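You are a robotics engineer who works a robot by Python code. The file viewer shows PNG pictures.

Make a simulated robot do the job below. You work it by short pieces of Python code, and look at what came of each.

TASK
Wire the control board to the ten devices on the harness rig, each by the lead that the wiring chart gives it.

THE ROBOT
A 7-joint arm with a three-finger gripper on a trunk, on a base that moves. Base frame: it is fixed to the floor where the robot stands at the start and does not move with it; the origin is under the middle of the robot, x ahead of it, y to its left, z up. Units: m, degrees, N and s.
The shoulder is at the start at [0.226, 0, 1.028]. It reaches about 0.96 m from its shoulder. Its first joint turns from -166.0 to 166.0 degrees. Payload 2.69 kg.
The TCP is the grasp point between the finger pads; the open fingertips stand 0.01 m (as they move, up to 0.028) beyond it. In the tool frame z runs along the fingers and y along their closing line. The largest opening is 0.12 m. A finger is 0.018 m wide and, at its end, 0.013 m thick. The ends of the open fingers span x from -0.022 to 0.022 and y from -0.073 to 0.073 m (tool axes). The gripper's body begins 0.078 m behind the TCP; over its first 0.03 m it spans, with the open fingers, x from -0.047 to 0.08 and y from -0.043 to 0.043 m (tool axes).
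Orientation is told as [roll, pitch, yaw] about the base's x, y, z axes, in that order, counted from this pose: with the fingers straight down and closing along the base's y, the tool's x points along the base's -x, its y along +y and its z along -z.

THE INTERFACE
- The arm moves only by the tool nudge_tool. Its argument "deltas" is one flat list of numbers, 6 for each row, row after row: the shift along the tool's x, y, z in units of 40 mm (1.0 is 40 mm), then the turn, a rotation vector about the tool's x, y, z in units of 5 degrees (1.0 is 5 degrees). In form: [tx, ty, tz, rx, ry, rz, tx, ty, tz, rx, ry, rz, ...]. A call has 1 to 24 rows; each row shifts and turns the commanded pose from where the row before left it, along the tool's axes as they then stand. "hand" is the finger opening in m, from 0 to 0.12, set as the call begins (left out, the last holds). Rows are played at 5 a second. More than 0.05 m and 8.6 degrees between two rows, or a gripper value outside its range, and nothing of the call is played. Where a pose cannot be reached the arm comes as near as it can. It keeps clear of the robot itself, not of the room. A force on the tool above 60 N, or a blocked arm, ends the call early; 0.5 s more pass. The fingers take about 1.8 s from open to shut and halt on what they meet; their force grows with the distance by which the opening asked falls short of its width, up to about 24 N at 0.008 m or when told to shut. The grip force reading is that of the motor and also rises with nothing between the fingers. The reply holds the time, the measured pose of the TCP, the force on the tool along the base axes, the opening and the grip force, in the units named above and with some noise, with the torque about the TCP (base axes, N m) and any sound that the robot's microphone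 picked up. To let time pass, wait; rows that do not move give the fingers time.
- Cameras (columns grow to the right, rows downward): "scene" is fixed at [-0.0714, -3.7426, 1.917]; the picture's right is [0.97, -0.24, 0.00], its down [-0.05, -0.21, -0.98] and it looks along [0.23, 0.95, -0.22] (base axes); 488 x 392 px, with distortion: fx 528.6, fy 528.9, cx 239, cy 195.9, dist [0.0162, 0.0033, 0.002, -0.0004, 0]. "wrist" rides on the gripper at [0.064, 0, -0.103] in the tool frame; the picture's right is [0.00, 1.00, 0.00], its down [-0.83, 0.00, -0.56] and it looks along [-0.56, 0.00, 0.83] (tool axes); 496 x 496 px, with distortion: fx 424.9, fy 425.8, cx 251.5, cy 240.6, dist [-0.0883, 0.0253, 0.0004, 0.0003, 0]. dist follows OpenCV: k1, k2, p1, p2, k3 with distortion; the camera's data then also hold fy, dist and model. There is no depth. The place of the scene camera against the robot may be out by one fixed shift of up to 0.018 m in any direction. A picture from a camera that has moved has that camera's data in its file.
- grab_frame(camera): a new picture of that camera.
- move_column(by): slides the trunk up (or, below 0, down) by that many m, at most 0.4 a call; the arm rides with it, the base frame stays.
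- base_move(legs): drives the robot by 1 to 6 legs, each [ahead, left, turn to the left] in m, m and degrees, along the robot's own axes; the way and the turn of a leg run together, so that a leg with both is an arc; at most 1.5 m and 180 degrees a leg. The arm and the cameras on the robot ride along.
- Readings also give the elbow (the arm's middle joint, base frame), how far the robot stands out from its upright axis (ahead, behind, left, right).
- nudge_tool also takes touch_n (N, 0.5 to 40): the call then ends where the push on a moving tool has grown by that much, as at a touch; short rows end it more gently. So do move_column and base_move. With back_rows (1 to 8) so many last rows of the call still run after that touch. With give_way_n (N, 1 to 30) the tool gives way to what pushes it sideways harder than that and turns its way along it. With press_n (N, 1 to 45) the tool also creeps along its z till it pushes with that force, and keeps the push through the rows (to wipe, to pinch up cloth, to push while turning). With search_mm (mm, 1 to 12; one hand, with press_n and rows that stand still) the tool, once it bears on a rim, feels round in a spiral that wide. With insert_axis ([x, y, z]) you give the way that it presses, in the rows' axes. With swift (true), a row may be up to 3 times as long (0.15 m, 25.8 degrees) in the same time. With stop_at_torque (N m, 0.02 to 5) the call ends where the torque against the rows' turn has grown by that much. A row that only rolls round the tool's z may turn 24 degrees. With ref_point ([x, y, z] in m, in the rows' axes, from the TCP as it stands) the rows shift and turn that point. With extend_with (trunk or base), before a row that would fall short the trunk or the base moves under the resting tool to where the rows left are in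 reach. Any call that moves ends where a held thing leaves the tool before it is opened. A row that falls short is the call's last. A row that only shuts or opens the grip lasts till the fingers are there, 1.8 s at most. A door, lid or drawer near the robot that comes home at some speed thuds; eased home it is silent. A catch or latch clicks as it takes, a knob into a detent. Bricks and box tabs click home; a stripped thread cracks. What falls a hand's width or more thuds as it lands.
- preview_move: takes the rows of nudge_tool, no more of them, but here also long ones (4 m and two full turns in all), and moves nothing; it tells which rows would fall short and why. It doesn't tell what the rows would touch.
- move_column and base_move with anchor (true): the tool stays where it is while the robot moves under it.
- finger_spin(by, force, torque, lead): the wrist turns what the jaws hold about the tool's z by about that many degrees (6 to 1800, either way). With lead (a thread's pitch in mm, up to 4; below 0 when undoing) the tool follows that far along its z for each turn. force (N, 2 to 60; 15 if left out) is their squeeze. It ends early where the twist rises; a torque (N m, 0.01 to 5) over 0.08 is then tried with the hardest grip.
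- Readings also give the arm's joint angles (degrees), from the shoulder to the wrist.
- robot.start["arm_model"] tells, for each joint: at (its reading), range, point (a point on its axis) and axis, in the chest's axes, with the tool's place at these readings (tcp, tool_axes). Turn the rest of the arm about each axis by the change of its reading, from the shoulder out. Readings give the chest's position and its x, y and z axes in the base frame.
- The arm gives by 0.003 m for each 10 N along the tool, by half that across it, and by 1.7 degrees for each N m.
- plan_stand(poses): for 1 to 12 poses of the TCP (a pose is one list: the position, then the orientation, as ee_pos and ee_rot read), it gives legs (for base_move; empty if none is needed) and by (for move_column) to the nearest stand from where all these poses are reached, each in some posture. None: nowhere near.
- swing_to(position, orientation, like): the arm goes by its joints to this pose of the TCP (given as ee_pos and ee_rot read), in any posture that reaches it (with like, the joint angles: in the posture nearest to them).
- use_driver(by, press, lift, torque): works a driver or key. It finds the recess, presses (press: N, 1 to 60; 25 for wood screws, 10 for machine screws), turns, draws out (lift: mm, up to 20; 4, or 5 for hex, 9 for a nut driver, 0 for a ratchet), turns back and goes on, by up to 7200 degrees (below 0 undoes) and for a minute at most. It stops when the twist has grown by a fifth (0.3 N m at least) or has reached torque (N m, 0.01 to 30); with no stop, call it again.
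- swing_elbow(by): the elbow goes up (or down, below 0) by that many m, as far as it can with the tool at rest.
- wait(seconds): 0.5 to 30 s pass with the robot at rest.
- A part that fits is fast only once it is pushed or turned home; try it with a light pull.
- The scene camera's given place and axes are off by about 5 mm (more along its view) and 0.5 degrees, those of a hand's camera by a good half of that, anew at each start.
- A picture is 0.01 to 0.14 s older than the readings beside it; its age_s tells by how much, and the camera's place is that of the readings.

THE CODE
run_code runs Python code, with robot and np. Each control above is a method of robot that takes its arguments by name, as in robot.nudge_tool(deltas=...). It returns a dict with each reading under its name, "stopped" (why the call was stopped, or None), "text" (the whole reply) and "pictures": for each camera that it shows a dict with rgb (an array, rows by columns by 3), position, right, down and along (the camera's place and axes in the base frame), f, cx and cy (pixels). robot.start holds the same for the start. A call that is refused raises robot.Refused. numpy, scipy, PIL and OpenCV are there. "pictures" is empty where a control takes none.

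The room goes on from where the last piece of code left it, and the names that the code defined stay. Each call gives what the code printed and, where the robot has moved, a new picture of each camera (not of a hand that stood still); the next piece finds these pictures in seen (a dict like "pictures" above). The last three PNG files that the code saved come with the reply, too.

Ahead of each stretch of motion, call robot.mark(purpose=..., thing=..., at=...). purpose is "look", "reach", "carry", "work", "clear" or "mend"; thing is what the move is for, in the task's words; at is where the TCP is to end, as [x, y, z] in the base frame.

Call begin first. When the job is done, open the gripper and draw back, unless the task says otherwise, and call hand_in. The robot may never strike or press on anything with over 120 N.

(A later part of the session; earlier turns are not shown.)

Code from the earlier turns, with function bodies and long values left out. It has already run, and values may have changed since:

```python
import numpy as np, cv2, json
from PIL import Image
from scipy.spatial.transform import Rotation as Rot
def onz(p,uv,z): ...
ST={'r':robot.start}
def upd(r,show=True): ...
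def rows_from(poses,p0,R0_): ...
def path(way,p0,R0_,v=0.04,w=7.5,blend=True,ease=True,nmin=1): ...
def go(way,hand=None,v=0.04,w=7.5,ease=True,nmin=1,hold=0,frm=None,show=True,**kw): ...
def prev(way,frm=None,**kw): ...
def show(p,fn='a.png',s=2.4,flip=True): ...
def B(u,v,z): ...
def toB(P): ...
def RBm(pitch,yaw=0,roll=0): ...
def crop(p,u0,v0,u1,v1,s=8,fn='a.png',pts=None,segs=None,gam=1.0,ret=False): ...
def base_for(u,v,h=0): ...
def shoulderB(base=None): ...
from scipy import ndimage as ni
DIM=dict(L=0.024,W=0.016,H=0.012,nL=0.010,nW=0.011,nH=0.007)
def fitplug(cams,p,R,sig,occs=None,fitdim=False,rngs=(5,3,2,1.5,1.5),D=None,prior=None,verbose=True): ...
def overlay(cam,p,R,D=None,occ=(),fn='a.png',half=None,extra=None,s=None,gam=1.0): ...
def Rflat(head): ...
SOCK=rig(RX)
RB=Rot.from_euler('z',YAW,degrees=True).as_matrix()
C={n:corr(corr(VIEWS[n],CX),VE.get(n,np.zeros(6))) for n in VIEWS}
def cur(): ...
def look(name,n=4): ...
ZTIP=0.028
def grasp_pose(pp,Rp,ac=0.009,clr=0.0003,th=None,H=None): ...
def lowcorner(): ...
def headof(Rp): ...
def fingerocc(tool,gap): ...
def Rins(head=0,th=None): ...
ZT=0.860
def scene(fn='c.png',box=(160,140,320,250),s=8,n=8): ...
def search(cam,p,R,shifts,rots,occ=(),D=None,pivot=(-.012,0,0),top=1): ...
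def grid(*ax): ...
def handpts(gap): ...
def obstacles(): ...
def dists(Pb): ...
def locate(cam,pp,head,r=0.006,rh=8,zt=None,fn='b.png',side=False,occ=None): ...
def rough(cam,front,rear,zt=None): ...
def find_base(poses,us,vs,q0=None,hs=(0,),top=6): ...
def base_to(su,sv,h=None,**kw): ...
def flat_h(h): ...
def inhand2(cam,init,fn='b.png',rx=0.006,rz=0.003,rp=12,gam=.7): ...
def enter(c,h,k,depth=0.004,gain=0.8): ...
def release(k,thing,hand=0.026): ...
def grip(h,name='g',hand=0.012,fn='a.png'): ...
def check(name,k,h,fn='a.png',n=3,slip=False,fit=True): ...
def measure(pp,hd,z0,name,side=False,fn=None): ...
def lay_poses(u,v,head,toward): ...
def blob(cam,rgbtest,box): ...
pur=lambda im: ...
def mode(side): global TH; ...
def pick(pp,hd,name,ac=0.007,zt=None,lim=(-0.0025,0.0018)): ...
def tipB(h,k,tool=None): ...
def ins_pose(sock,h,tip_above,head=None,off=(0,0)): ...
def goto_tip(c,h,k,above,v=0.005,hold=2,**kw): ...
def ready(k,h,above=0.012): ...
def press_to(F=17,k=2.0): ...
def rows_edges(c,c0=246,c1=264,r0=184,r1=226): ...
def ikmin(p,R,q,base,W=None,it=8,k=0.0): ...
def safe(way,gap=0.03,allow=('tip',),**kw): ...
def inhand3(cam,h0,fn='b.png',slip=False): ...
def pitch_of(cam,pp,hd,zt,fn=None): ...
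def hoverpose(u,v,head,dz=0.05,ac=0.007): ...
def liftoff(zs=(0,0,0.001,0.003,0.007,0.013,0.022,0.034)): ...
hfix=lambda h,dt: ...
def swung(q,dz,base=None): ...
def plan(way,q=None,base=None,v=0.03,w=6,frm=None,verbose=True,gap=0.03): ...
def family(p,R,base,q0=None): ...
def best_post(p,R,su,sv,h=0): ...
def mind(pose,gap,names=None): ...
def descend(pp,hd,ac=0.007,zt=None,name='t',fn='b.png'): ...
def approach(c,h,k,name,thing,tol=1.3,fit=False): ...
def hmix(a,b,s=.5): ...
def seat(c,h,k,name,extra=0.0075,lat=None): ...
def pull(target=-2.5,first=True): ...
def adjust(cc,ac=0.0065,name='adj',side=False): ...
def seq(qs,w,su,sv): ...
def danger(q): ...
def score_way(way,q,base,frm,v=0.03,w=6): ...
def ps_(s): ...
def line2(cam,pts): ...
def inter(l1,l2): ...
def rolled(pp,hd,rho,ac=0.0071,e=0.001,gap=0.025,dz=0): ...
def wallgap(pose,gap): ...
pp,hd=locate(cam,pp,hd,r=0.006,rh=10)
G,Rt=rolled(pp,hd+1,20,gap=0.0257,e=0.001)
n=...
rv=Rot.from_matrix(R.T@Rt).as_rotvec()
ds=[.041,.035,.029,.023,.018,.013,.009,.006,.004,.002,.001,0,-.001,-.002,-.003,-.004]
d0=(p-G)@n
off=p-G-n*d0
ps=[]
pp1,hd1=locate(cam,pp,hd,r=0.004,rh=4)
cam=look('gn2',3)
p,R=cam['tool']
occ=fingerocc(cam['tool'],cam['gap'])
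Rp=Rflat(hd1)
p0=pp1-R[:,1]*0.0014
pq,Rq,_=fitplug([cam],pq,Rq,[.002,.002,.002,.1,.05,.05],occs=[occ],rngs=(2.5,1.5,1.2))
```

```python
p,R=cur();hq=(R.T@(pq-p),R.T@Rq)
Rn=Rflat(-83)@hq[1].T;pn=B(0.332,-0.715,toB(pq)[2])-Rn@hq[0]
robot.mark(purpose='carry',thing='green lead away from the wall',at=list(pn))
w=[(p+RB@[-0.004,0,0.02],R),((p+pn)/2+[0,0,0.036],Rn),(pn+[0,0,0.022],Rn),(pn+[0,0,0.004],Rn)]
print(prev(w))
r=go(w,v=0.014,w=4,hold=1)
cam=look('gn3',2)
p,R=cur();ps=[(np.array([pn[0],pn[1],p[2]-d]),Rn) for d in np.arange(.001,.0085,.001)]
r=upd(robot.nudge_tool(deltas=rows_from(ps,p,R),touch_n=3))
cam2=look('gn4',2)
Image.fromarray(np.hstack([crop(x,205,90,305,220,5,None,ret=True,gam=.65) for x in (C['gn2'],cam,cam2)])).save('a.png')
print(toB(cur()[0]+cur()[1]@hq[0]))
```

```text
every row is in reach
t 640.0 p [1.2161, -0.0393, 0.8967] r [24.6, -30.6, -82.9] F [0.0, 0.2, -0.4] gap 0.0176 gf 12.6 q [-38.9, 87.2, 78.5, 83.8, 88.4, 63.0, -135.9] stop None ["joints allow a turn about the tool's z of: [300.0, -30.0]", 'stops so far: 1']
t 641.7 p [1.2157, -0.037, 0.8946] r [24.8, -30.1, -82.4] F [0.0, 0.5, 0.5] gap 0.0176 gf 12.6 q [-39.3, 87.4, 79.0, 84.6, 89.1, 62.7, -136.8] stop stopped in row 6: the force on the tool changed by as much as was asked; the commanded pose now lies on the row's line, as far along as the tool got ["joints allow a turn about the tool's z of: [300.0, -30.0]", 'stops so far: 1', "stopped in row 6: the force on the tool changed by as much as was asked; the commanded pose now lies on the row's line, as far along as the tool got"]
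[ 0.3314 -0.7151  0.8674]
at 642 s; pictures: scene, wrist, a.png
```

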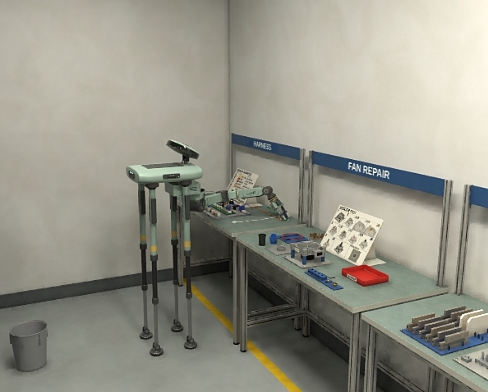

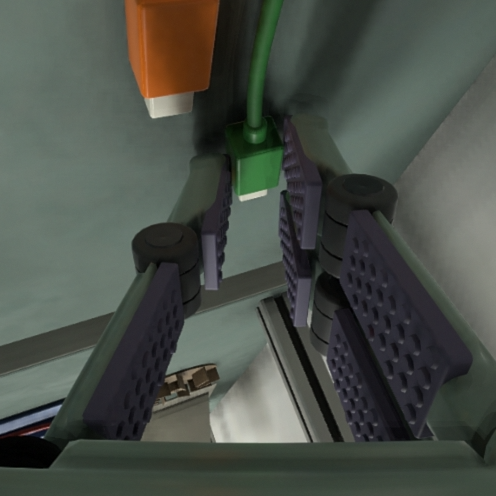

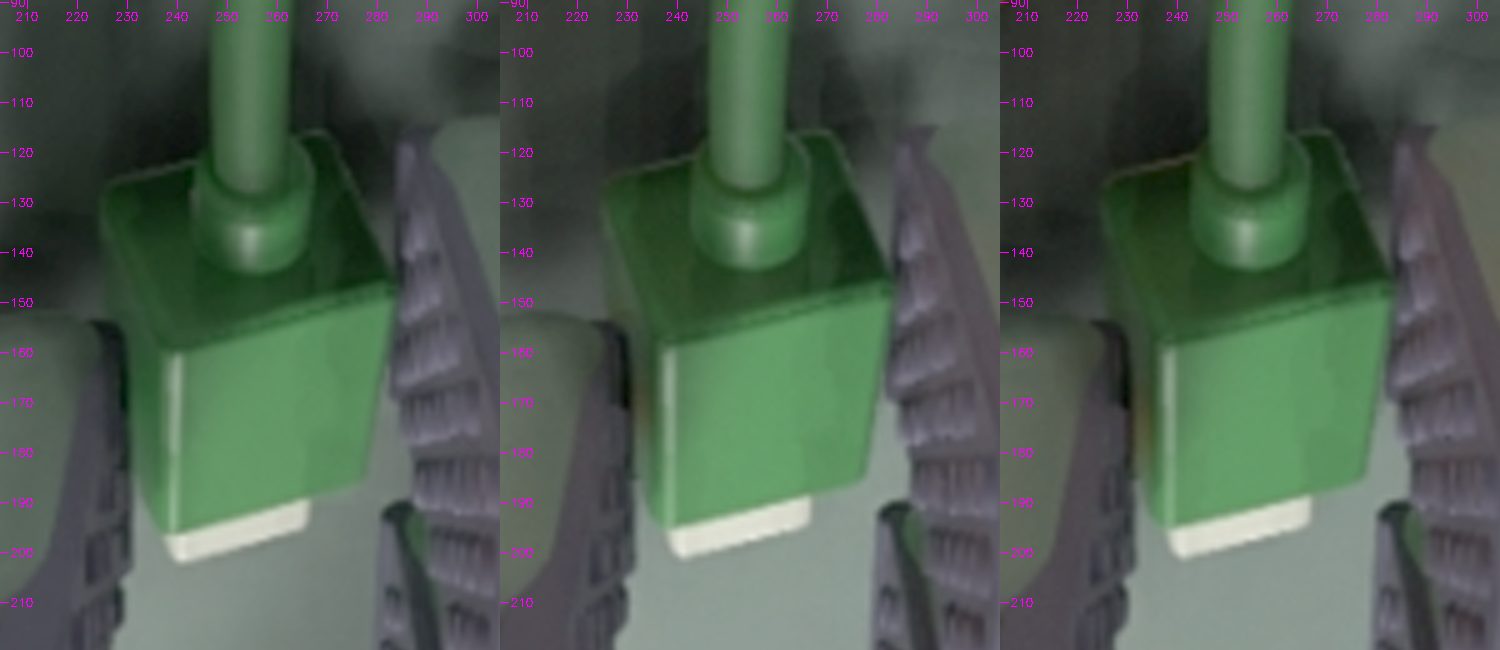

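```python
p,R=cur();pp=p+R@hq[0];hd=headof(R@hq[1]);u,v,_=toB(pp);print(u,v,hd)
hv=hoverpose(u,v,hd,0.007,ac=0.0066)
robot.mark(purpose='reach',thing='green lead',at=list(hoverpose(u,v,hd,0)[0]))
ps=[(p+[0,0,.0005],R),(p+[0,0,.0012],R),(p+[0,0,.0025],R)]+path([hv],p+[0,0,.0025],R,v=0.01,w=5)+[hv]
print(robot.preview_move(deltas=rows_from(ps,p,R))['text'],len(ps))
r=upd(robot.nudge_tool(deltas=rows_from(ps,p,R),hand=0.03))
cam=look('gn5',3);pp,hd=locate(cam,pp,hd,r=0.005,rh=8);pitch_of(cam,pp,hd,ZT)
```

```text
0.33142147334621797 -0.7151108176492544 -82.90582730039893
every row is in reach 10
t 644.1 p [1.2225, -0.032, 0.9029] r [-0.1, -32.8, -71.2] F [-0.7, -0.6, 0.0] gap 0.0302 gf 0.1 q [-27.4, 89.6, 75.4, 57.4, 72.1, 82.1, -127.3] stop None ["joints allow a turn about the tool's z of: [300.0, -50.0]", 'stops so far: 1']
search score 0.447 [4.7387 0.7824 0.    ] (0, 0, np.float64(-5.0))
fit n 108 rms 0.30 d [-0.03  0.16  0.01] [ 0.  -0.   0.3] sd [0.22 0.05 0.1 ] [0.1 0.1 0.4] {}
plug at [ 0.332  -0.7198  0.8666] heading -87.6
search score 0.536 [-4.   -0.34  0.  ] (0, np.float64(4.0), 0)
fit n 107 rms 0.32 d [-0.22  0.07  0.14] [0.1 0.8 1.3] sd [0.2  0.05 0.11] [0.2 0.4 0.3] {}
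tail up 4.8
at 644 s; pictures: scene, wrist, b.png
```

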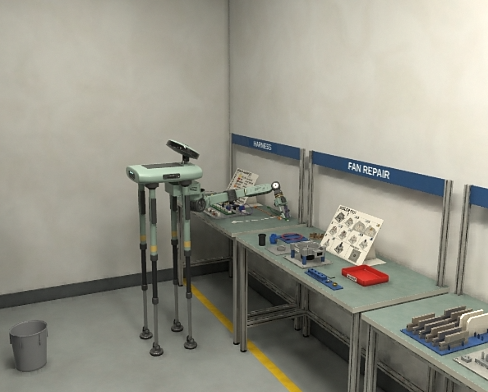

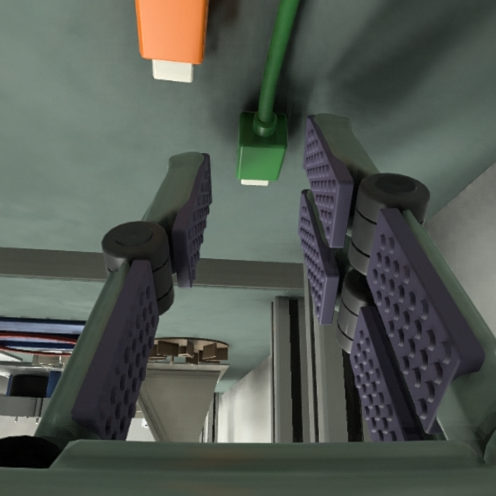

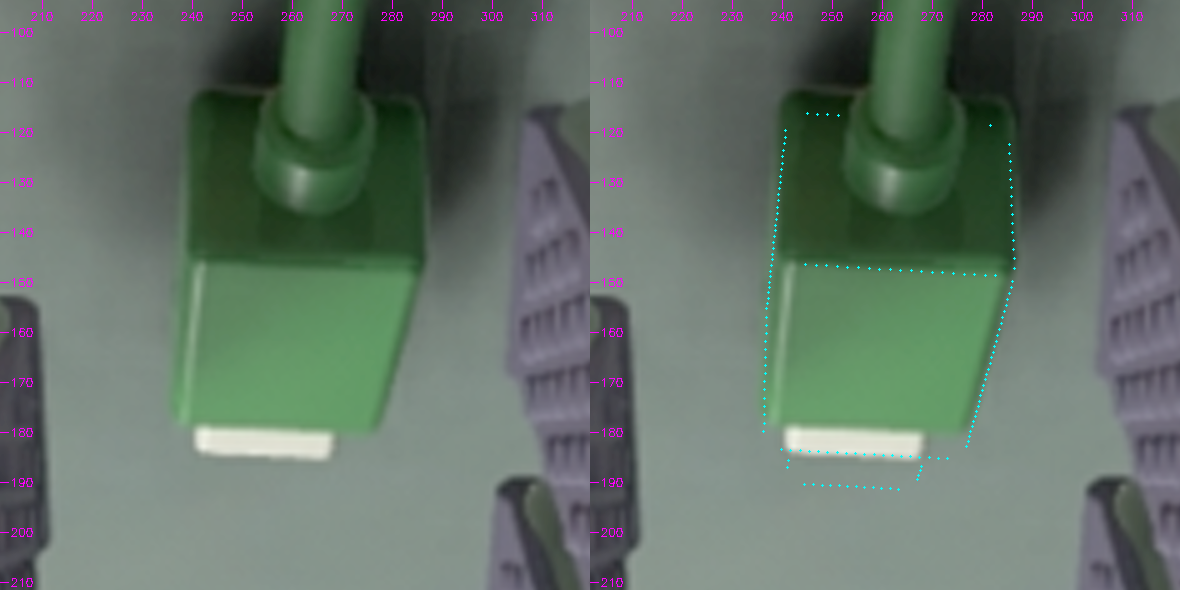

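```python
pq,Rq,tu=pitch_of(cam,pp,hd,ZT,fn='b.png');print(toB(pq),headof(Rq))
def corner_in(pq,Rq,tool):
    p,R=tool;return Rq.T@(p+R@[.009,0,ZTIP]-pq)+[.024,0,DIM['H']/2]
def refit(cam,pq,Rq,fn='b.png',r=.002):
    occ=fingerocc(cam['tool'],cam['gap']);g=np.arange(-r,r+1e-6,.0003)
    pq,Rq=search(cam,pq,Rq,grid(g,g,[0]),[(0,0,a) for a in (-1.5,0,1.5)],occ)
    pq,Rq,_=fitplug([cam],pq,Rq,[.002,.002,.0002,.004,.03,.04],occs=[occ],rngs=(2,1.5,1.2))
    if fn: overlay(cam,pq,Rq,occ=occ,fn=fn,gam=.7)
    return pq,Rq
hd=headof(Rq);G,Rt=grasp_pose(np.array([pq[0],pq[1],ZT+DIM['H']/2]),Rflat(hd),ac=0.0069,clr=0,th=32)
p,R=cur();print('to go',RB.T@(G-p)*1e3, 'corner at goal',corner_in(pq,Rq,(G,Rt))*1e3)
rv=Rot.from_matrix(R.T@Rt).as_rotvec();zs=[.006,.0045,.003,.002,.001,0,-.001,-.002,-.003,-.004];ps=[]
for i,z in enumerate(zs):
    s=min(1,(i+1)/2);xy=p+(G-p)*s;ps.append((np.array([xy[0],xy[1],G[2]+z]),R@Rot.from_rotvec(rv*s).as_matrix()))
r=upd(robot.nudge_tool(deltas=rows_from(ps,p,R),touch_n=3));print(lowcorner())
cam=look('gn6',3);pq,Rq=refit(cam,pq,Rq);cc=corner_in(pq,Rq,cam['tool']);print('corner a,lat,h',cc*1e3,'tail',np.degrees(np.arcsin(-Rq[2,0])),headof(Rq))
```

```text
search score 0.536 [-4.   -0.34  0.  ] (0, np.float64(4.0), 0)
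fit n 107 rms 0.32 d [-0.22  0.07  0.14] [0.1 0.8 1.3] sd [0.2  0.05 0.11] [0.2 0.4 0.3] {}
tail up 4.8
[ 0.3318 -0.716   0.8665] -86.27670712000653
to go [ 2.6534 -3.5162 -8.7475] corner at goal [ 6.9294 -0.0031  5.4845]
t 646.3 p [1.2245, -0.0357, 0.8962] r [0.1, -32.3, -74.7] F [-0.3, 0.8, 0.0] gap 0.0302 gf 0.1 q [-25.1, 89.5, 75.6, 53.6, 71.9, 83.6, -122.5] stop stopped in row 8: the force on the tool changed by as much as was asked; the commanded pose now lies on the row's line, as far along as the tool got ["joints allow a turn about the tool's z of: [290.0, -50.0]", 'stops so far: 1', "stopped in row 8: the force on the tool changed by as much as was asked; the commanded pose now lies on the row's line, as far along as the tool got"]
[ 0.3448 -0.6889  0.8588]
search score 0.453 [-2.  -1.4  0. ] (0, 0, -1.5)
fit n 106 rms 0.28 d [-0.47  0.08 -0.26] [0.  0.8 0.8] sd [0.31 0.04 0.16] [0.2 0.3 0.3] {}
corner a,lat,h [11.4628  1.0458  4.7434] tail 5.621066286348549 -86.96626580938413
at 646 s; pictures: scene, wrist, b.png
```

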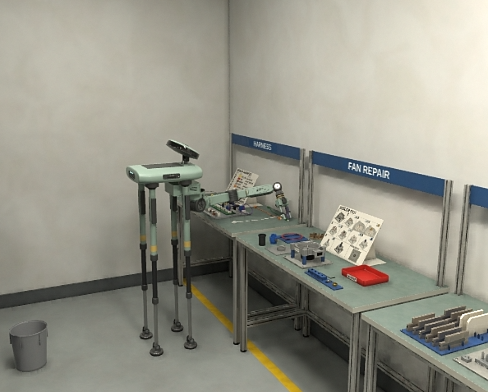

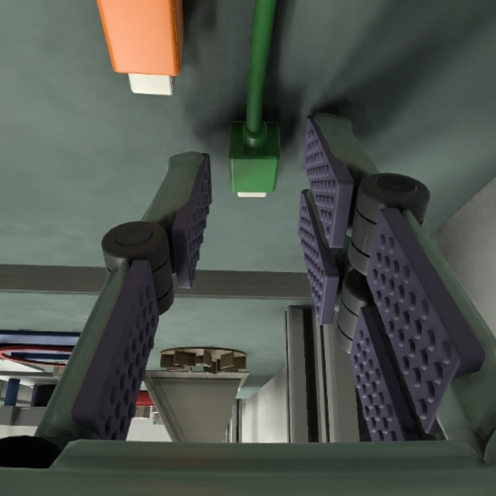

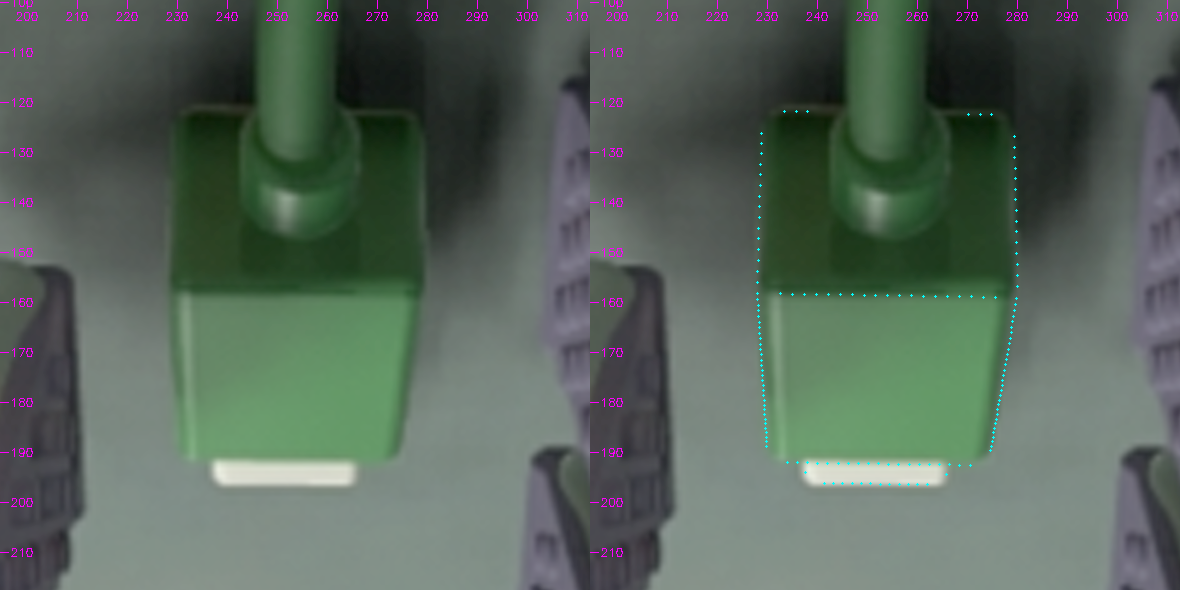

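```python
z0=lowcorner()[2]-0.0003
p,R=cam['tool'];guess=pq+Rflat(hd)[:,0]*0.003
pq,Rq,tu=pitch_of(cam,guess,headof(Rq),z0,fn='b.png');cc=corner_in(pq,Rq,cam['tool']);print(z0,'corner a,lat,h',cc*1e3)
Image.fromarray(np.hstack([crop(x,215,105,295,210,7,None,ret=True,gam=.65) for x in (C['grt'],cam,C['gr2a'])])).save('a.png')
```

```text
search score 0.547 [-1.6  -0.01  0.  ] (0, np.float64(5.0), 0)
fit n 106 rms 0.27 d [-0.06  0.03  0.1 ] [0.1 0.2 0. ] sd [0.2  0.04 0.1 ] [0.2 0.3 0.3] {}
tail up 5.2
0.858527130187442 corner a,lat,h [9.4384 0.9939 5.84  ]
at 646 s; pictures: b.png, a.png
```

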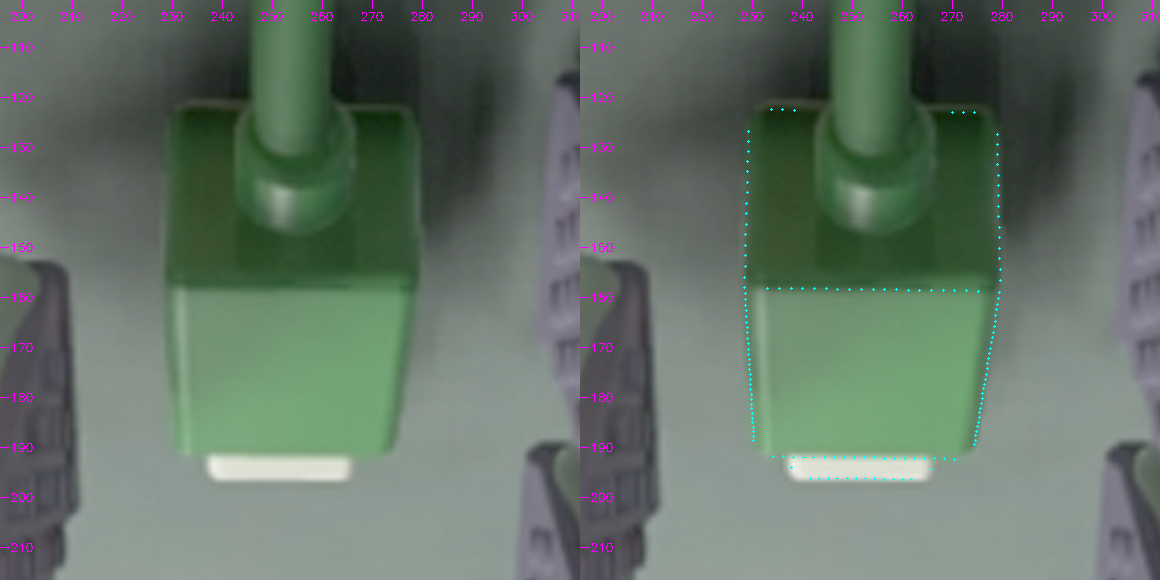

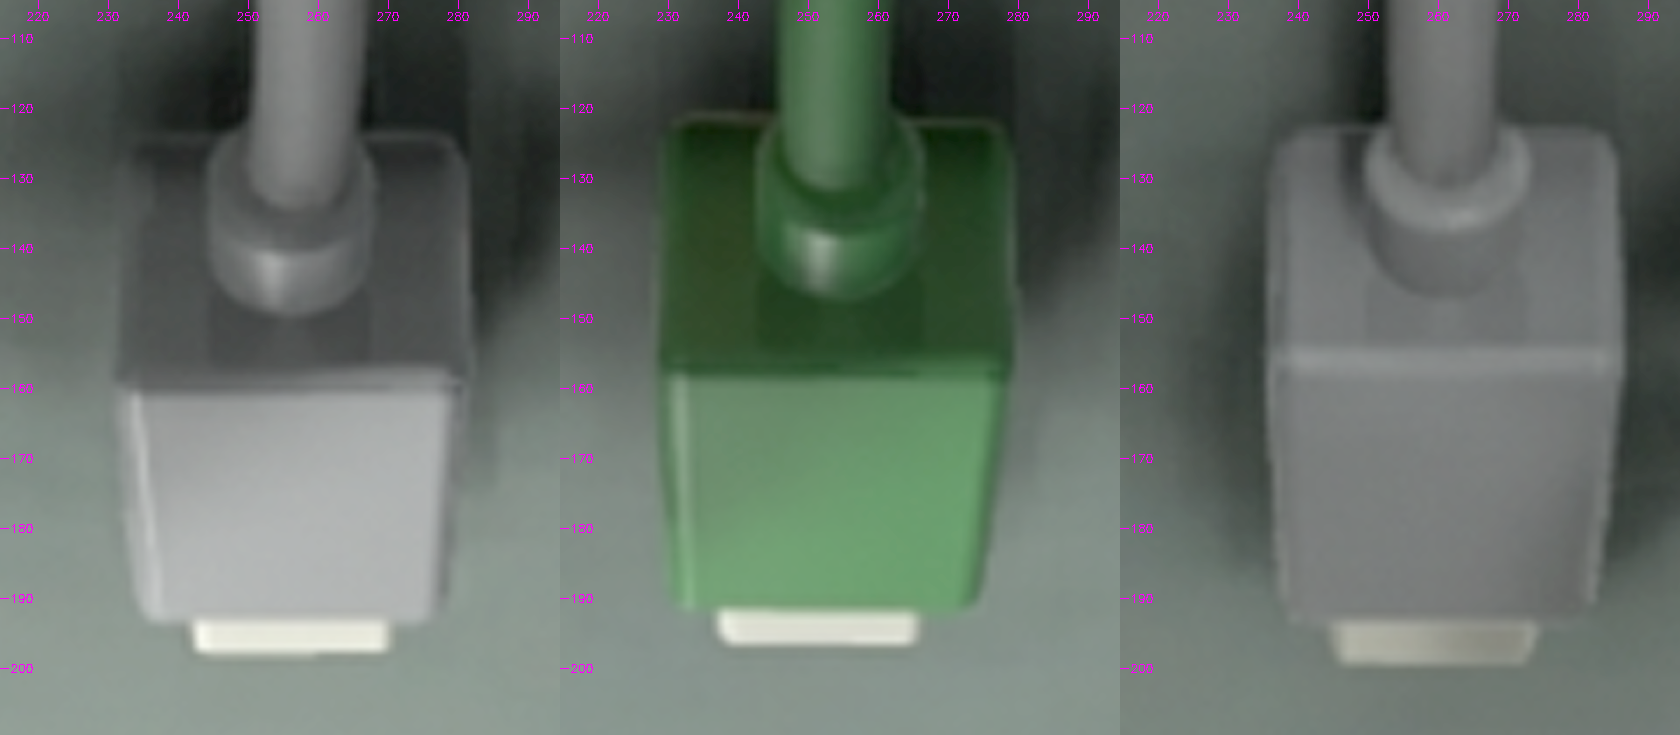

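```python
adjust(cc,ac=0.0074)
cam=look('gn7',3);z0=min(z0+0.0003,lowcorner()[2]-0.0003);pq,Rq,tu=pitch_of(cam,pq,headof(Rq),z0,fn='b.png');cc=corner_in(pq,Rq,cam['tool']);print(z0,lowcorner(),'corner a,lat,h',cc*1e3)
if 0.006<cc[0]<0.0086:
    p,R=cam['tool'];h=flat_h((R.T@(pq-p),R.T@Rq))
    HOLD=grip(h,'gng',hand=0.012)
    robot.mark(purpose='carry',thing='green lead to X8',at=list(ins_pose('X8',HOLD,0.012)[0]))
    liftoff();h2=inhand3(look('gnl',3),HOLD)
    print(mind(ins_pose('X8',h2,-DIM['nL']),0.016))
```

```text
t 647.1 p [1.2235, -0.0325, 0.8949] r [0.2, -32.3, -74.8] F [0.2, -1.1, 2.3] gap 0.0302 gf 0.1 q [-25.7, 89.4, 75.6, 54.3, 71.8, 83.6, -122.6] stop None ["joints allow a turn about the tool's z of: [290.0, -50.0]", 'stops so far: 1']
search score 0.556 [-0.1   0.98  0.  ] (0, np.float64(5.0), 0)
fit n 106 rms 0.30 d [-0.21 -0.39  0.09] [ 0.   0.1 -0.2] sd [0.2  0.04 0.1 ] [0.2 0.3 0.3] {}
tail up 5.1
0.858827130187442 [ 0.344  -0.6859  0.8595] corner a,lat,h [ 6.1015 -0.2996  5.8553]
t 647.9 p [1.2237, -0.0321, 0.8945] r [0.1, -32.1, -74.7] F [0.4, 0.9, 1.8] gap 0.0162 gf 9.5 q [-25.4, 89.5, 75.7, 53.8, 71.8, 83.9, -122.6] stop None ['mean force: [0.82, 0.06, 2.2]', "joints allow a turn about the tool's z of: [290.0, -50.0]", 'stops so far: 1']
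search score 0.557 [0.  0.  0.9] (0, np.float64(-0.5), 0)
in hand [-6.22 -0.1  37.58] tip [-14.05  -0.11  43.47] turn [-0.1  3.9  0.1] finger corner a,h [6.1 5.1] W 15.45
t 650.0 p [1.2247, -0.0317, 0.9294] r [-0.3, -32.2, -74.6] F [0.9, 0.5, -0.2] gap 0.0162 gf 9.6 q [-24.3, 92.4, 74.6, 51.3, 70.4, 86.5, -122.8] stop None ["joints allow a turn about the tool's z of: [290.0, -50.0]", 'stops so far: 1']
search score 0.595 [ 0.  0. -0.] (0, np.float64(0.0), 0)
in hand [-6.2  -0.07 37.57] tip [-14.09  -0.08  43.39] turn [-0.1  3.4  0.1] finger corner a,h [6.1 5.2] W 15.50
{'socket X7': ('tip', 9.7), 'plug X7': ('tip', 13.1), 'socket X8': ('tip', 0.2), 'socket X9': ('tip', 8.9), 'plug X9': ('tip', 12.9)}
at 650 s; pictures: scene, wrist, a.png, b.png
```

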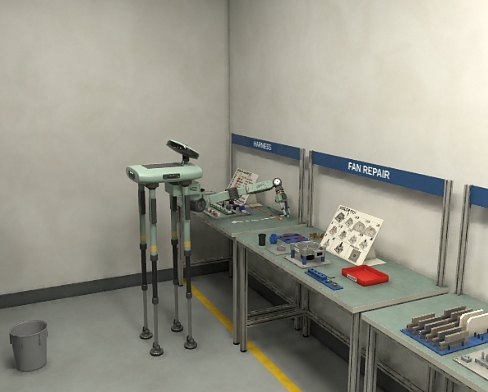

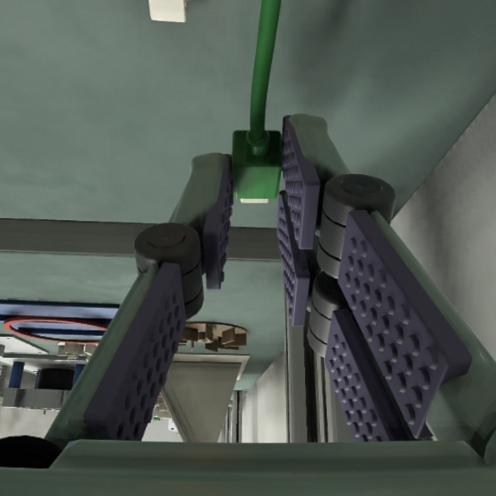

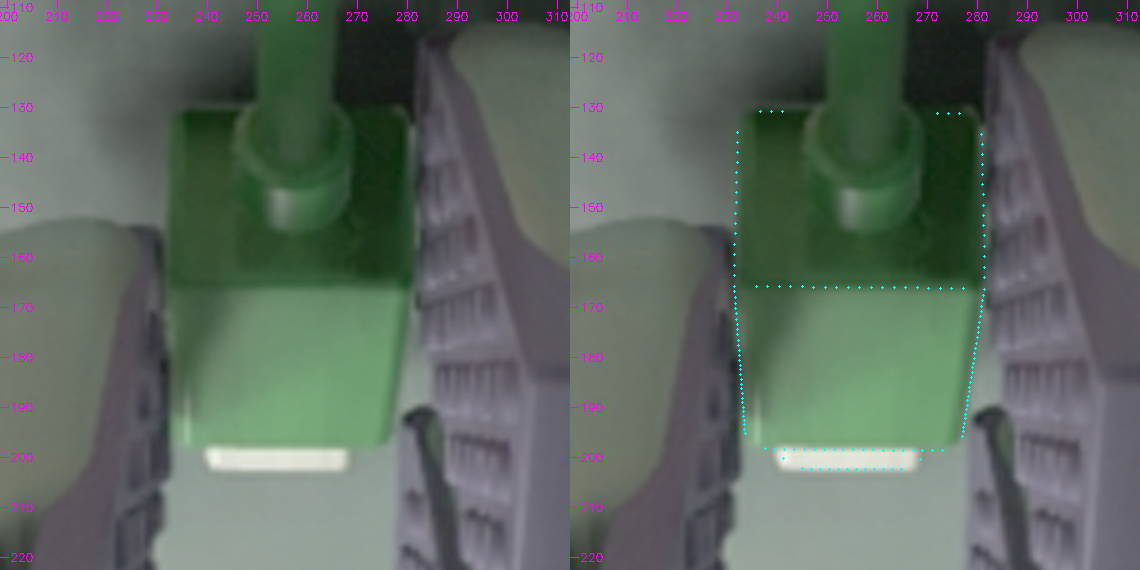

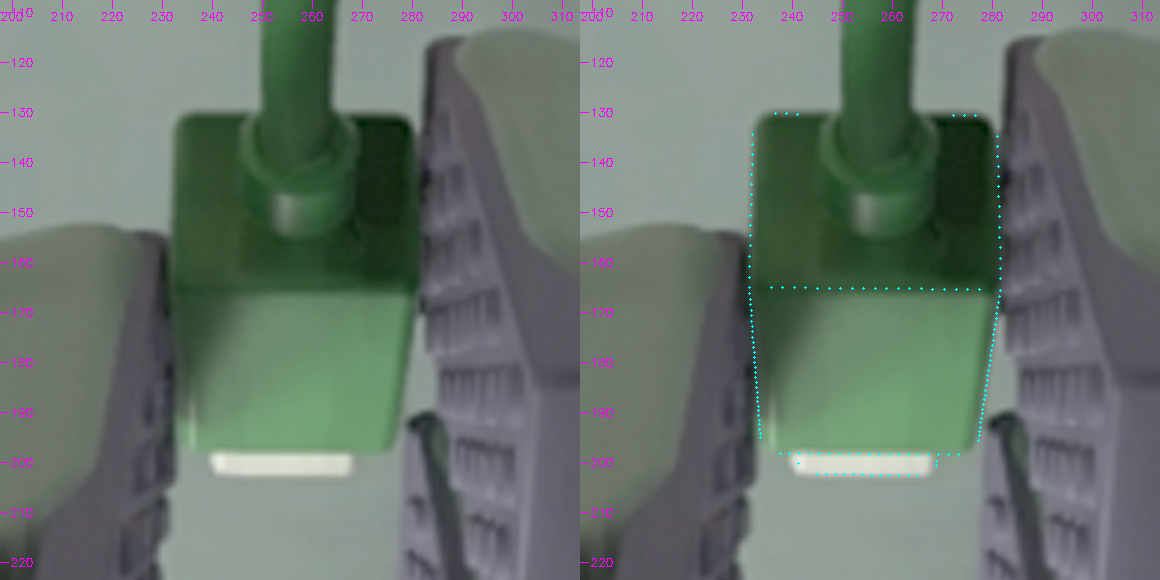

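```python
HOLD=hmix(HOLD,h2,.5);TH=34
q0=ST['r']['joint angles'];base=ST['r']['robot x, y, heading']
L=lay_poses(0.075,-0.56,-55,toB(SOCK['X8'])[:2])
wayC=[(L[0][0]+RB@[0,.003,-.045],L[0][1]),(L[2][0]-[0,0,.01],L[2][1]),(B(-0.015,-0.335,1.075),Rins(-28)),ready('X8',HOLD)[0]]
print([toB(a[0]).round(3) for a in L+wayC])
for top,hh in [((0.23,-0.48,1.29),0),((0.23,-0.47,1.29),-15),((0.24,-0.52,1.29),0)]:
    w=[(B(0.30,-0.63,1.06),RBm(0,245)),(B(0.26,-0.52,1.19),RBm(48,190)),(B(*top),Rins(hh))]
    s=score_way(w,q0,base,cur());print(top,hh,prev(w)[:60]);ps_(s);plan(w,gap=0.016)
    for su,sv in [(-0.52,-0.65)]:
        d=np.array([su,sv])-shoulderB()[:2];f2=(w[-1][0]+RB@[d[0],d[1],0],w[-1][1]);b2=base_for(su,sv,0)
        s2=score_way([L[0]],s[4],b2,f2);ps_(s2)
        s3=score_way(wayC,s2[4],b2,L[0]);ps_(s3)
for su,sv in [(-0.52,-0.65),(-0.53,-0.62),(-0.50,-0.66)]:
    print(su,sv,[round(best_post(*x,su,sv)[0],1) for x in (L[0],ins_pose('X8',HOLD,0),hoverpose(0.075,-0.57,-75,0),ins_pose('WATER',HOLD,0))])
```

```text
[array([ 0.027, -0.492,  1.235]), array([ 0.023, -0.478,  1.2  ]), array([ 0.003, -0.405,  1.16 ]), array([ 0.027, -0.489,  1.19 ]), array([ 0.003, -0.405,  1.15 ]), array([-0.015, -0.335,  1.075]), array([-0.026, -0.294,  0.978])]
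(0.23, -0.48, 1.29) 0 every row is in reach
  danger -0.2 margin 3.5 err 0.000 rows 24 [-66. 118.  53.  91.  93.  78. -38.] worst [-66. 118.]
plan: err 0.000 margin 4 elbow z 1.06 elbow by body z 1.22 [-66. 118.  53.  91.  93.  78. -38.] rows 24 near {('sign', 'wrist'): (-2.7, 5), ('body', 'elbow'): (0, np.float64(1.22))}
  danger -1.4 margin 7.5 err 0.000 rows 11 [-61.  98.  40.  68.  64.  94.  31.] worst [-66. 117.]
  danger -24.6 margin 18.3 err 0.000 rows 16 [-94.  68.  58. 109. 107.  73.  -4.] worst [-62.  96.]
(0.23, -0.47, 1.29) -15 every row is in reach
  danger -3.3 margin 3.5 err 0.000 rows 25 [-65. 112.  49.  87.  85.  77. -19.] worst [-54. 120.]
plan: err 0.000 margin 4 elbow z 1.06 elbow by body z 1.19 [-65. 112.  49.  87.  85.  77. -19.] rows 25 near {('sign', 'wrist'): (-3.1, 5), ('body', 'elbow'): (0, np.float64(1.19))}
  danger -8.2 margin 13.9 err 0.000 rows 8 [-61.  98.  40.  68.  64.  94.  31.] worst [-65. 110.]
  danger -24.6 margin 18.4 err 0.000 rows 16 [-94.  68.  58. 109. 107.  73.  -4.] worst [-62.  96.]
(0.24, -0.52, 1.29) 0 every row is in reach
  danger -1.1 margin 3.5 err 0.000 rows 24 [-61. 120.  55.  90.  94.  78. -42.] worst [-61. 120.]
plan: err 0.000 margin 4 elbow z 1.06 elbow by body z 0.00 [-61. 120.  55.  90.  94.  78. -42.] rows 24 near {('sign', 'wrist'): (-3.1, 5)}
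  danger -2.1 margin 5.3 err 0.000 rows 11 [-61.  97.  40.  68.  64.  95.  31.] worst [-62. 119.]
  danger -24.7 margin 18.2 err 0.000 rows 16 [-94.  68.  57. 109. 107.  73.  -4.] worst [-62.  96.]
-0.52 -0.65 [np.float64(22.2), 25, 25, np.float64(7.3)]
-0.53 -0.62 [np.float64(24.2), 25, 25, np.float64(4.6)]
-0.5 -0.66 [np.float64(21.3), 25, 25, np.float64(6.6)]
at 650 s; pictures: scene, wrist
```

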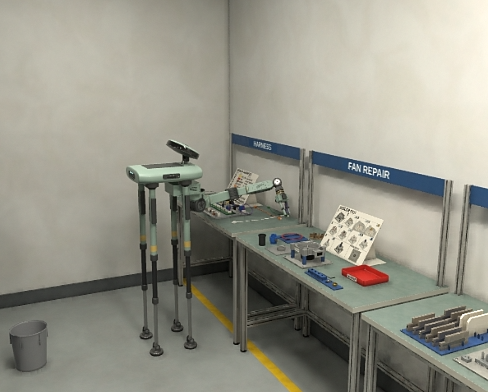

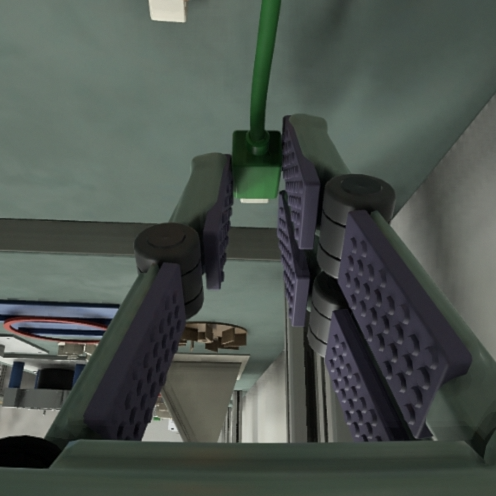

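```python
w=[(B(0.265,-0.64,1.03),RBm(2,240)),(B(0.24,-0.53,1.16),RBm(48,184)),(B(0.23,-0.48,1.29),Rins(-20))]
s=score_way(w,q0,base,cur());ps_(s);res=plan(w,gap=0.016);t=prev(w);print(t)
ps=path(w,*cur(),0.03,6);nm,hp=handpts(0.016)
print('sign',min(dict(dists(toB(p+hp@R.T)))['sign'].min() for p,R in ps))
if t.startswith('every') and s[0]<0 and not [k for k in res if k[0]!='body']:
    r=go(w,v=0.026,w=6,hold=1)
    cam=look('gn_up',2);h3=inhand3(cam,HOLD)
    scene(box=(190,120,310,240),s=8)
```

```text
danger -7.9 margin 7.9 err 0.000 rows 26 [-63. 109.  47.  85.  84.  78. -14.] worst [-52. 116.]
plan: err 0.000 margin 8 elbow z 1.06 elbow by body z 0.00 [-63. 109.  47.  85.  84.  78. -14.] rows 26 near {}
every row is in reach
sign 0.022195367332510773
t 653.1 p [1.1304, 0.0481, 1.0858] r [6.4, 21.4, -130.5] F [0.4, 0.3, 0.0] gap 0.0161 gf 9.4 q [-38.1, 115.7, 76.1, 80.8, 86.9, 97.9, -81.6] stop None ["joints allow a turn about the tool's z of: [250.0, -90.0]", 'stops so far: 1']
t 656.5 p [1.0867, 0.1546, 1.289] r [0.3, 56.2, 171.5] F [-0.5, -0.3, -0.6] gap 0.0161 gf 9.4 q [-58.7, 106.1, 42.5, 84.8, 89.2, 82.8, -14.4] stop None ["joints allow a turn about the tool's z of: [180.0, -160.0]", 'stops so far: 1']
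search score 0.552 [ 0.  0. -0.] (0, np.float64(0.5), 0)
in hand [-6.18 -0.05 37.56] tip [-14.09  -0.04  43.34] turn [-0.   2.2 -0. ] finger corner a,h [6.1 5.3] W 15.46
at 661 s; pictures: scene, wrist, b.png, c.png
```

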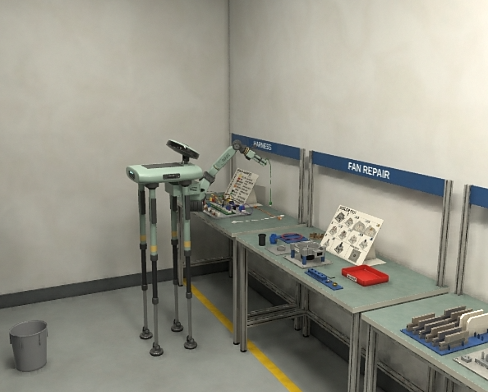

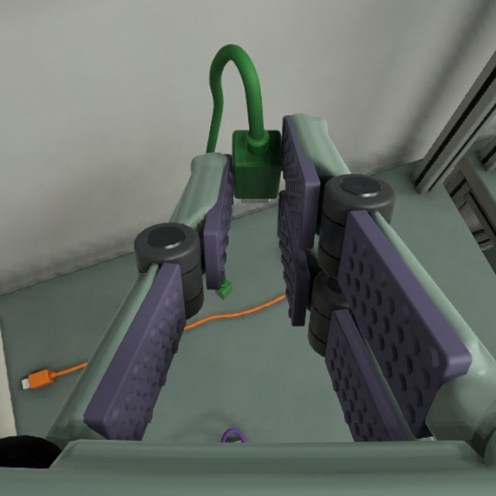

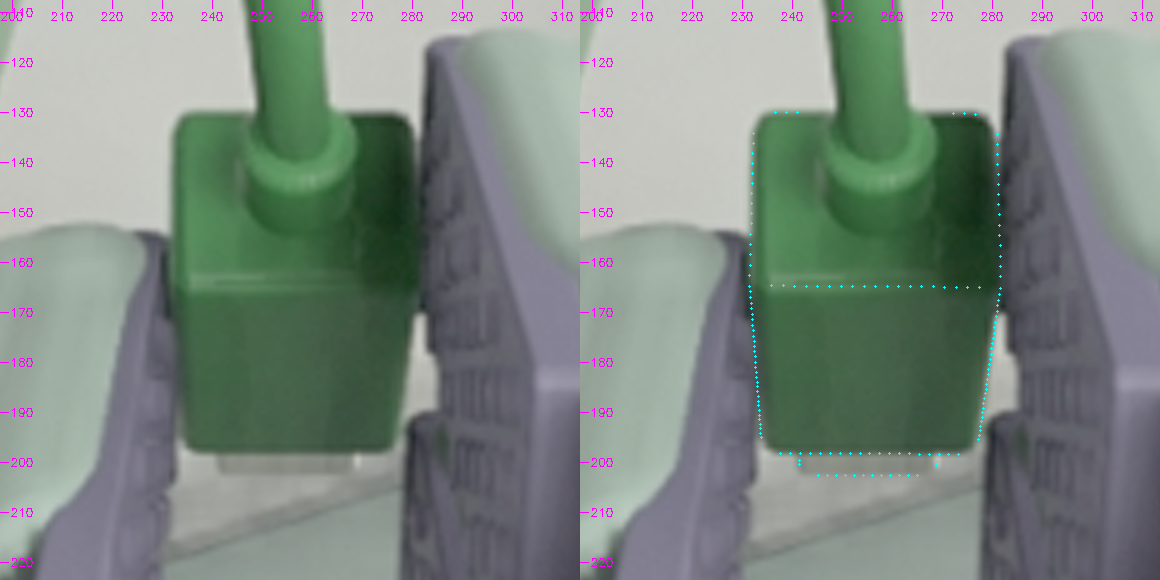

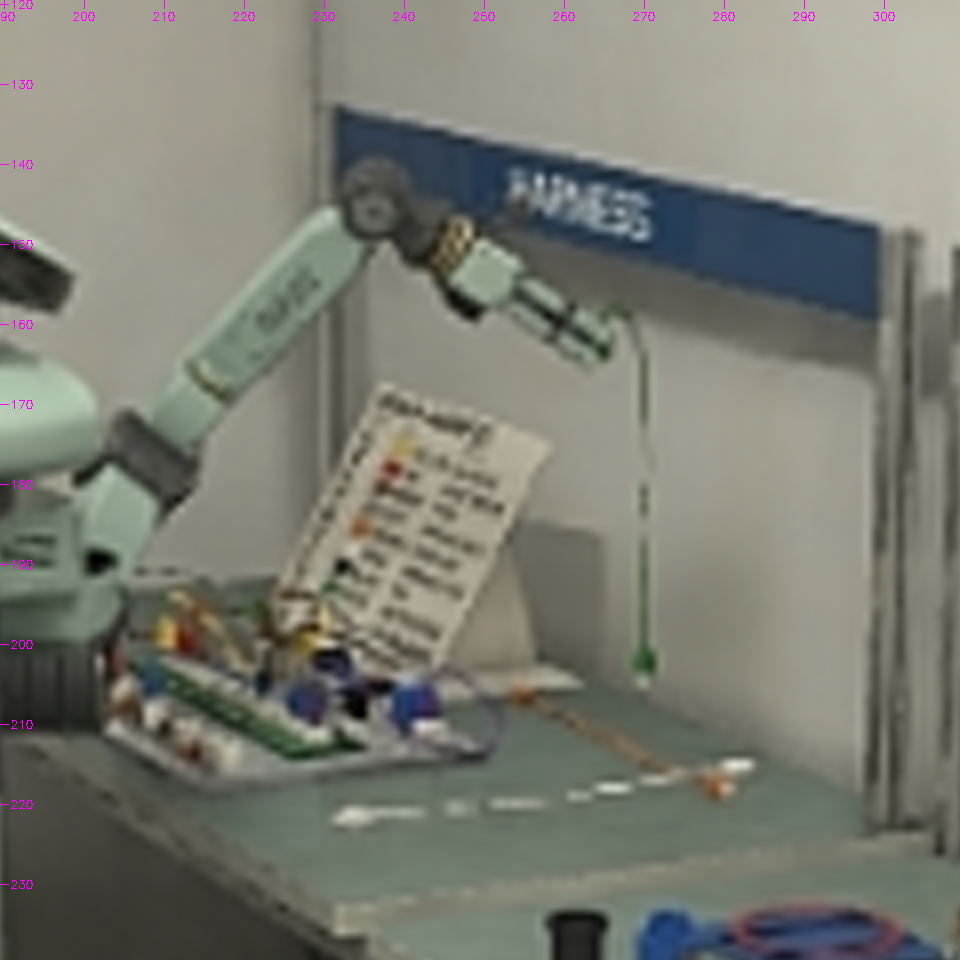

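```python
HOLD=hmix(HOLD,h3,.4)
base_to(-0.52,-0.655)
L=lay_poses(0.075,-0.565,-55,toB(SOCK['X8'])[:2])
t=prev([L[0]]);print(t)
if t.startswith('every'):
    r=go([L[0]],v=0.02,w=4,hold=2)
    cams=[look('gn_L0_%d'%i,1) for i in range(4)]
    Image.fromarray(np.hstack([crop(x,195,260,265,330,6,None,ret=True,gam=.7) for x in cams])).save('a.png')
    show(cams[-1],'b.png',flip=False)
```

```text
t 662.6 p [0.9394, 0.0276, 1.2882] r [0.3, 56.2, 171.4] F [-0.8, 0.2, 0.3] gap 0.0161 gf 9.5 q [-58.8, 106.1, 42.6, 84.9, 89.2, 82.8, -14.4] stop None ['stops so far: 1']
shoulder [-0.5201 -0.6488  1.028 ]
every row is in reach
t 666.3 p [0.8885, 0.0982, 1.2339] r [0.4, 55.9, 137.3] F [0.6, 0.1, -0.6] gap 0.0161 gf 8.9 q [-58.5, 95.4, 34.7, 68.6, 69.3, 98.0, 28.5] stop None ['mean force: [0.07, 0.21, -0.39]', "joints allow a turn about the tool's z of: [140.0, -210.0]", 'stops so far: 1']
at 668 s; pictures: scene, wrist, a.png, b.png
```

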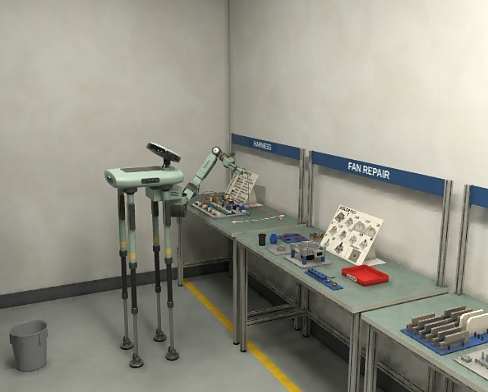

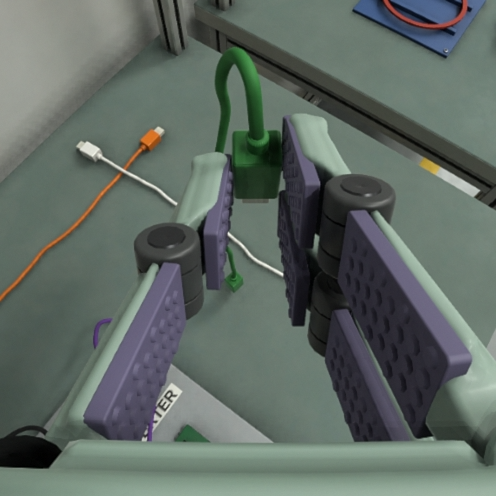

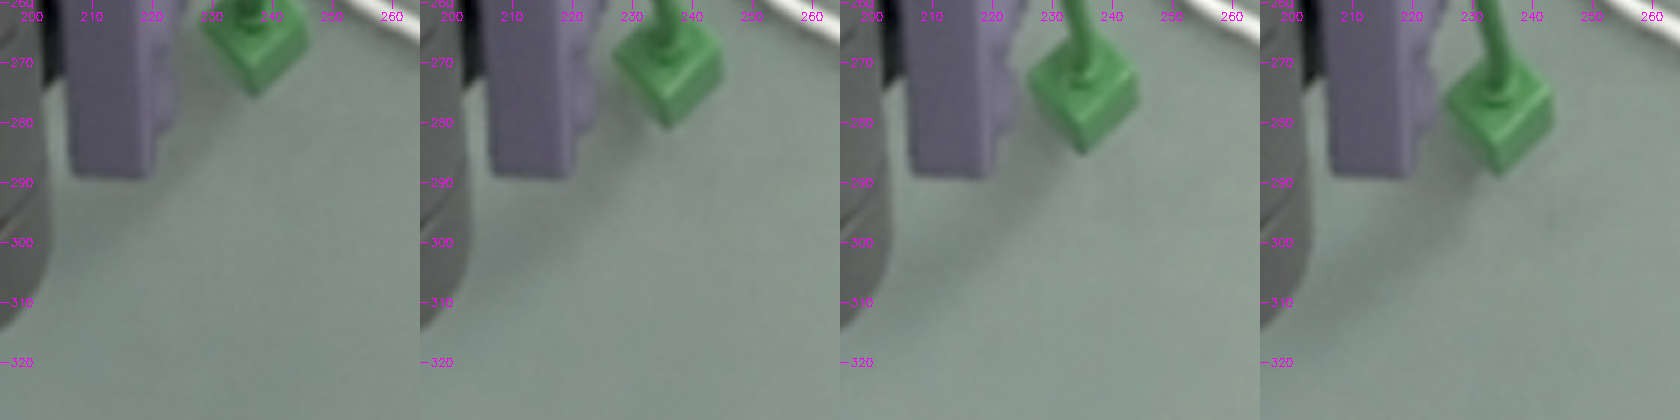

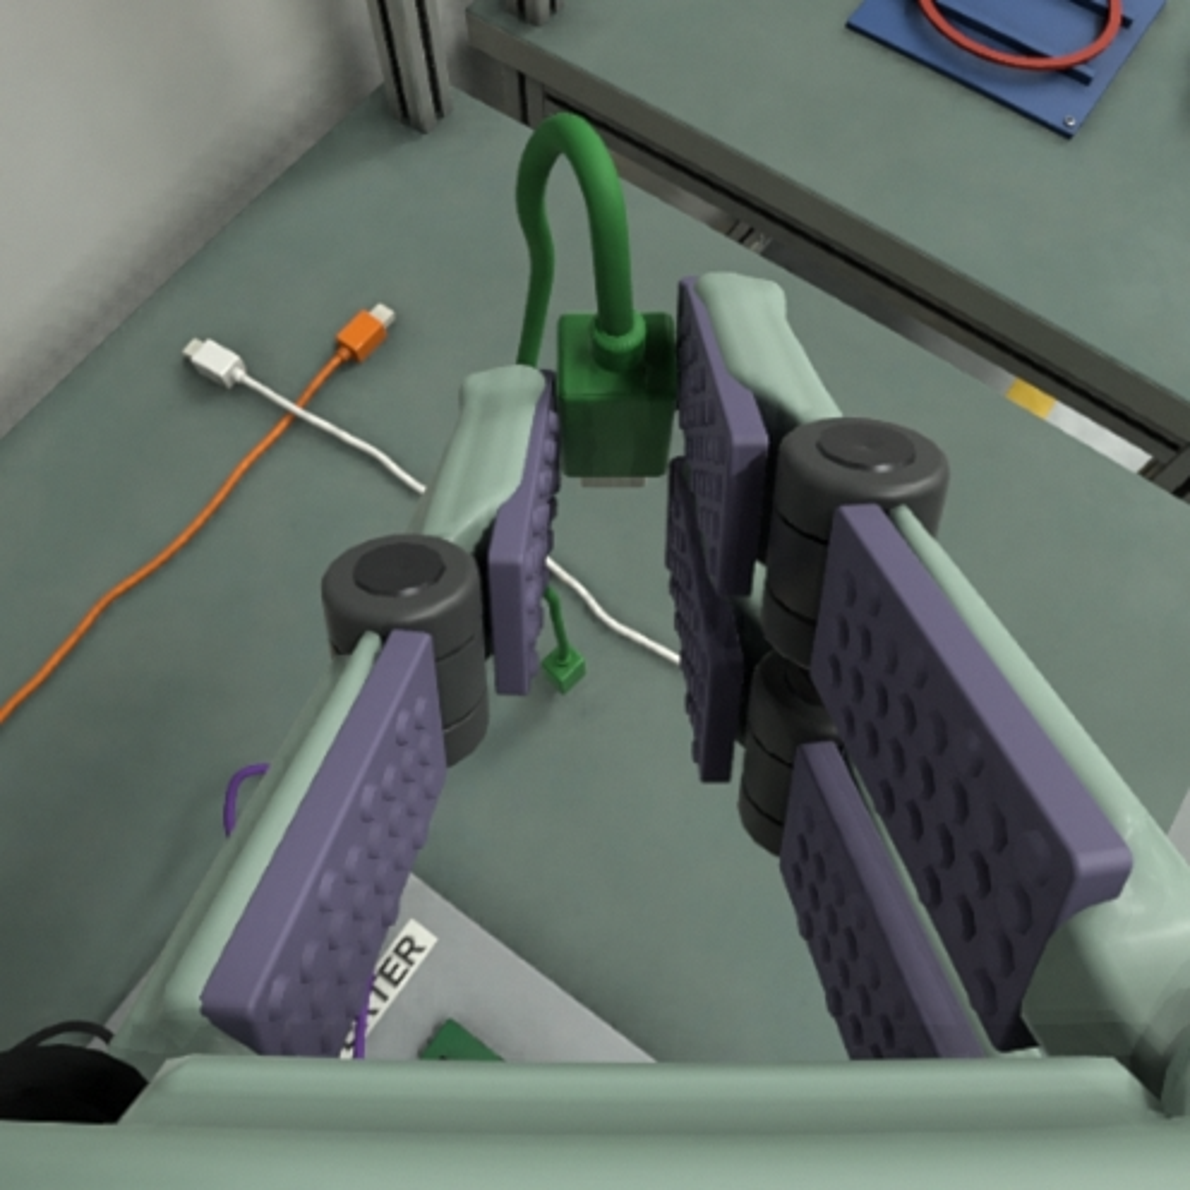

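```python
def gpos(c_):
    im=c_['rgb'].astype(float);m=(im[...,1]>1.45*im[...,0])&(im[...,1]>1.35*im[...,2]);m[:255]=0;m[330:]=0;m[:,:215]=0;m[:,280:]=0
    m=ni.binary_opening(m,np.ones((7,7)));y,x=np.nonzero(m);return (x.mean(),y.mean()) if len(x) else None
P_=[gpos(look('tmp',1)) for i in range(10)];print(np.round([p_ for p_ in P_ if p_],0).tolist())
m_=np.mean([p_ for p_ in P_ if p_],0);hp_=toB(onz(C['tmp'],[m_],0.915))[0];print(hp_)
dv=np.clip(-0.562-hp_[1],-0.015,0.015);print(dv)
wayC=[(L[0][0]+RB@[0,.003+dv,-.045],L[0][1]),(L[2][0]+RB@[0,dv,-.01],L[2][1]),(B(-0.015,-0.335,1.075),Rins(-28)),ready('X8',HOLD)[0]]
if safe(wayC,gap=0.016):
    r=go(wayC,v=0.022,w=5,hold=2)
    c,h=check('x8a','X8',HOLD)
```

```text
[[233.0, 285.0], [233.0, 285.0], [233.0, 284.0], [233.0, 285.0], [233.0, 285.0], [233.0, 285.0], [233.0, 285.0], [233.0, 285.0], [233.0, 285.0], [233.0, 285.0]]
[ 0.0836 -0.5468  0.915 ]
-0.015
plan: err 0.000 margin 16 elbow z 0.88 elbow by body z 1.02 [-89.  62.  50. 109. 112.  80.  -1.] rows 16 near {}
t 673.3 p [0.7968, 0.2867, 0.9778] r [-0.2, 53.9, -168.8] F [-0.3, -0.5, -0.8] gap 0.0161 gf 9.3 q [-88.1, 61.5, 48.5, 108.4, 112.4, 80.8, 0.1] stop None ['mean force: [-0.02, 0.4, 0.08]', "joints allow a turn about the tool's z of: [180.0, -200.0]", 'stops so far: 1']
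search score 0.549 [0.  0.  0.3] (0, np.float64(0.0), 0)
in hand [-6.31  0.02 37.42] tip [-14.31   0.03  43.09] turn [-0.   1.3 -0. ] finger corner a,h [6.1 5.4] W 15.52
reg {'X5': 14, 'X8': 40, 'SPARK': 40, 'X6': 40} rms 0.20 shift [-3.59  0.47 -1.17] [ 0.03  0.14 -0.11]
tip rel socket mm [ 0.3   0.19 41.35] tilt [ 0.   0.8 -0.1]
at 673 s; pictures: scene, wrist, a.png
```

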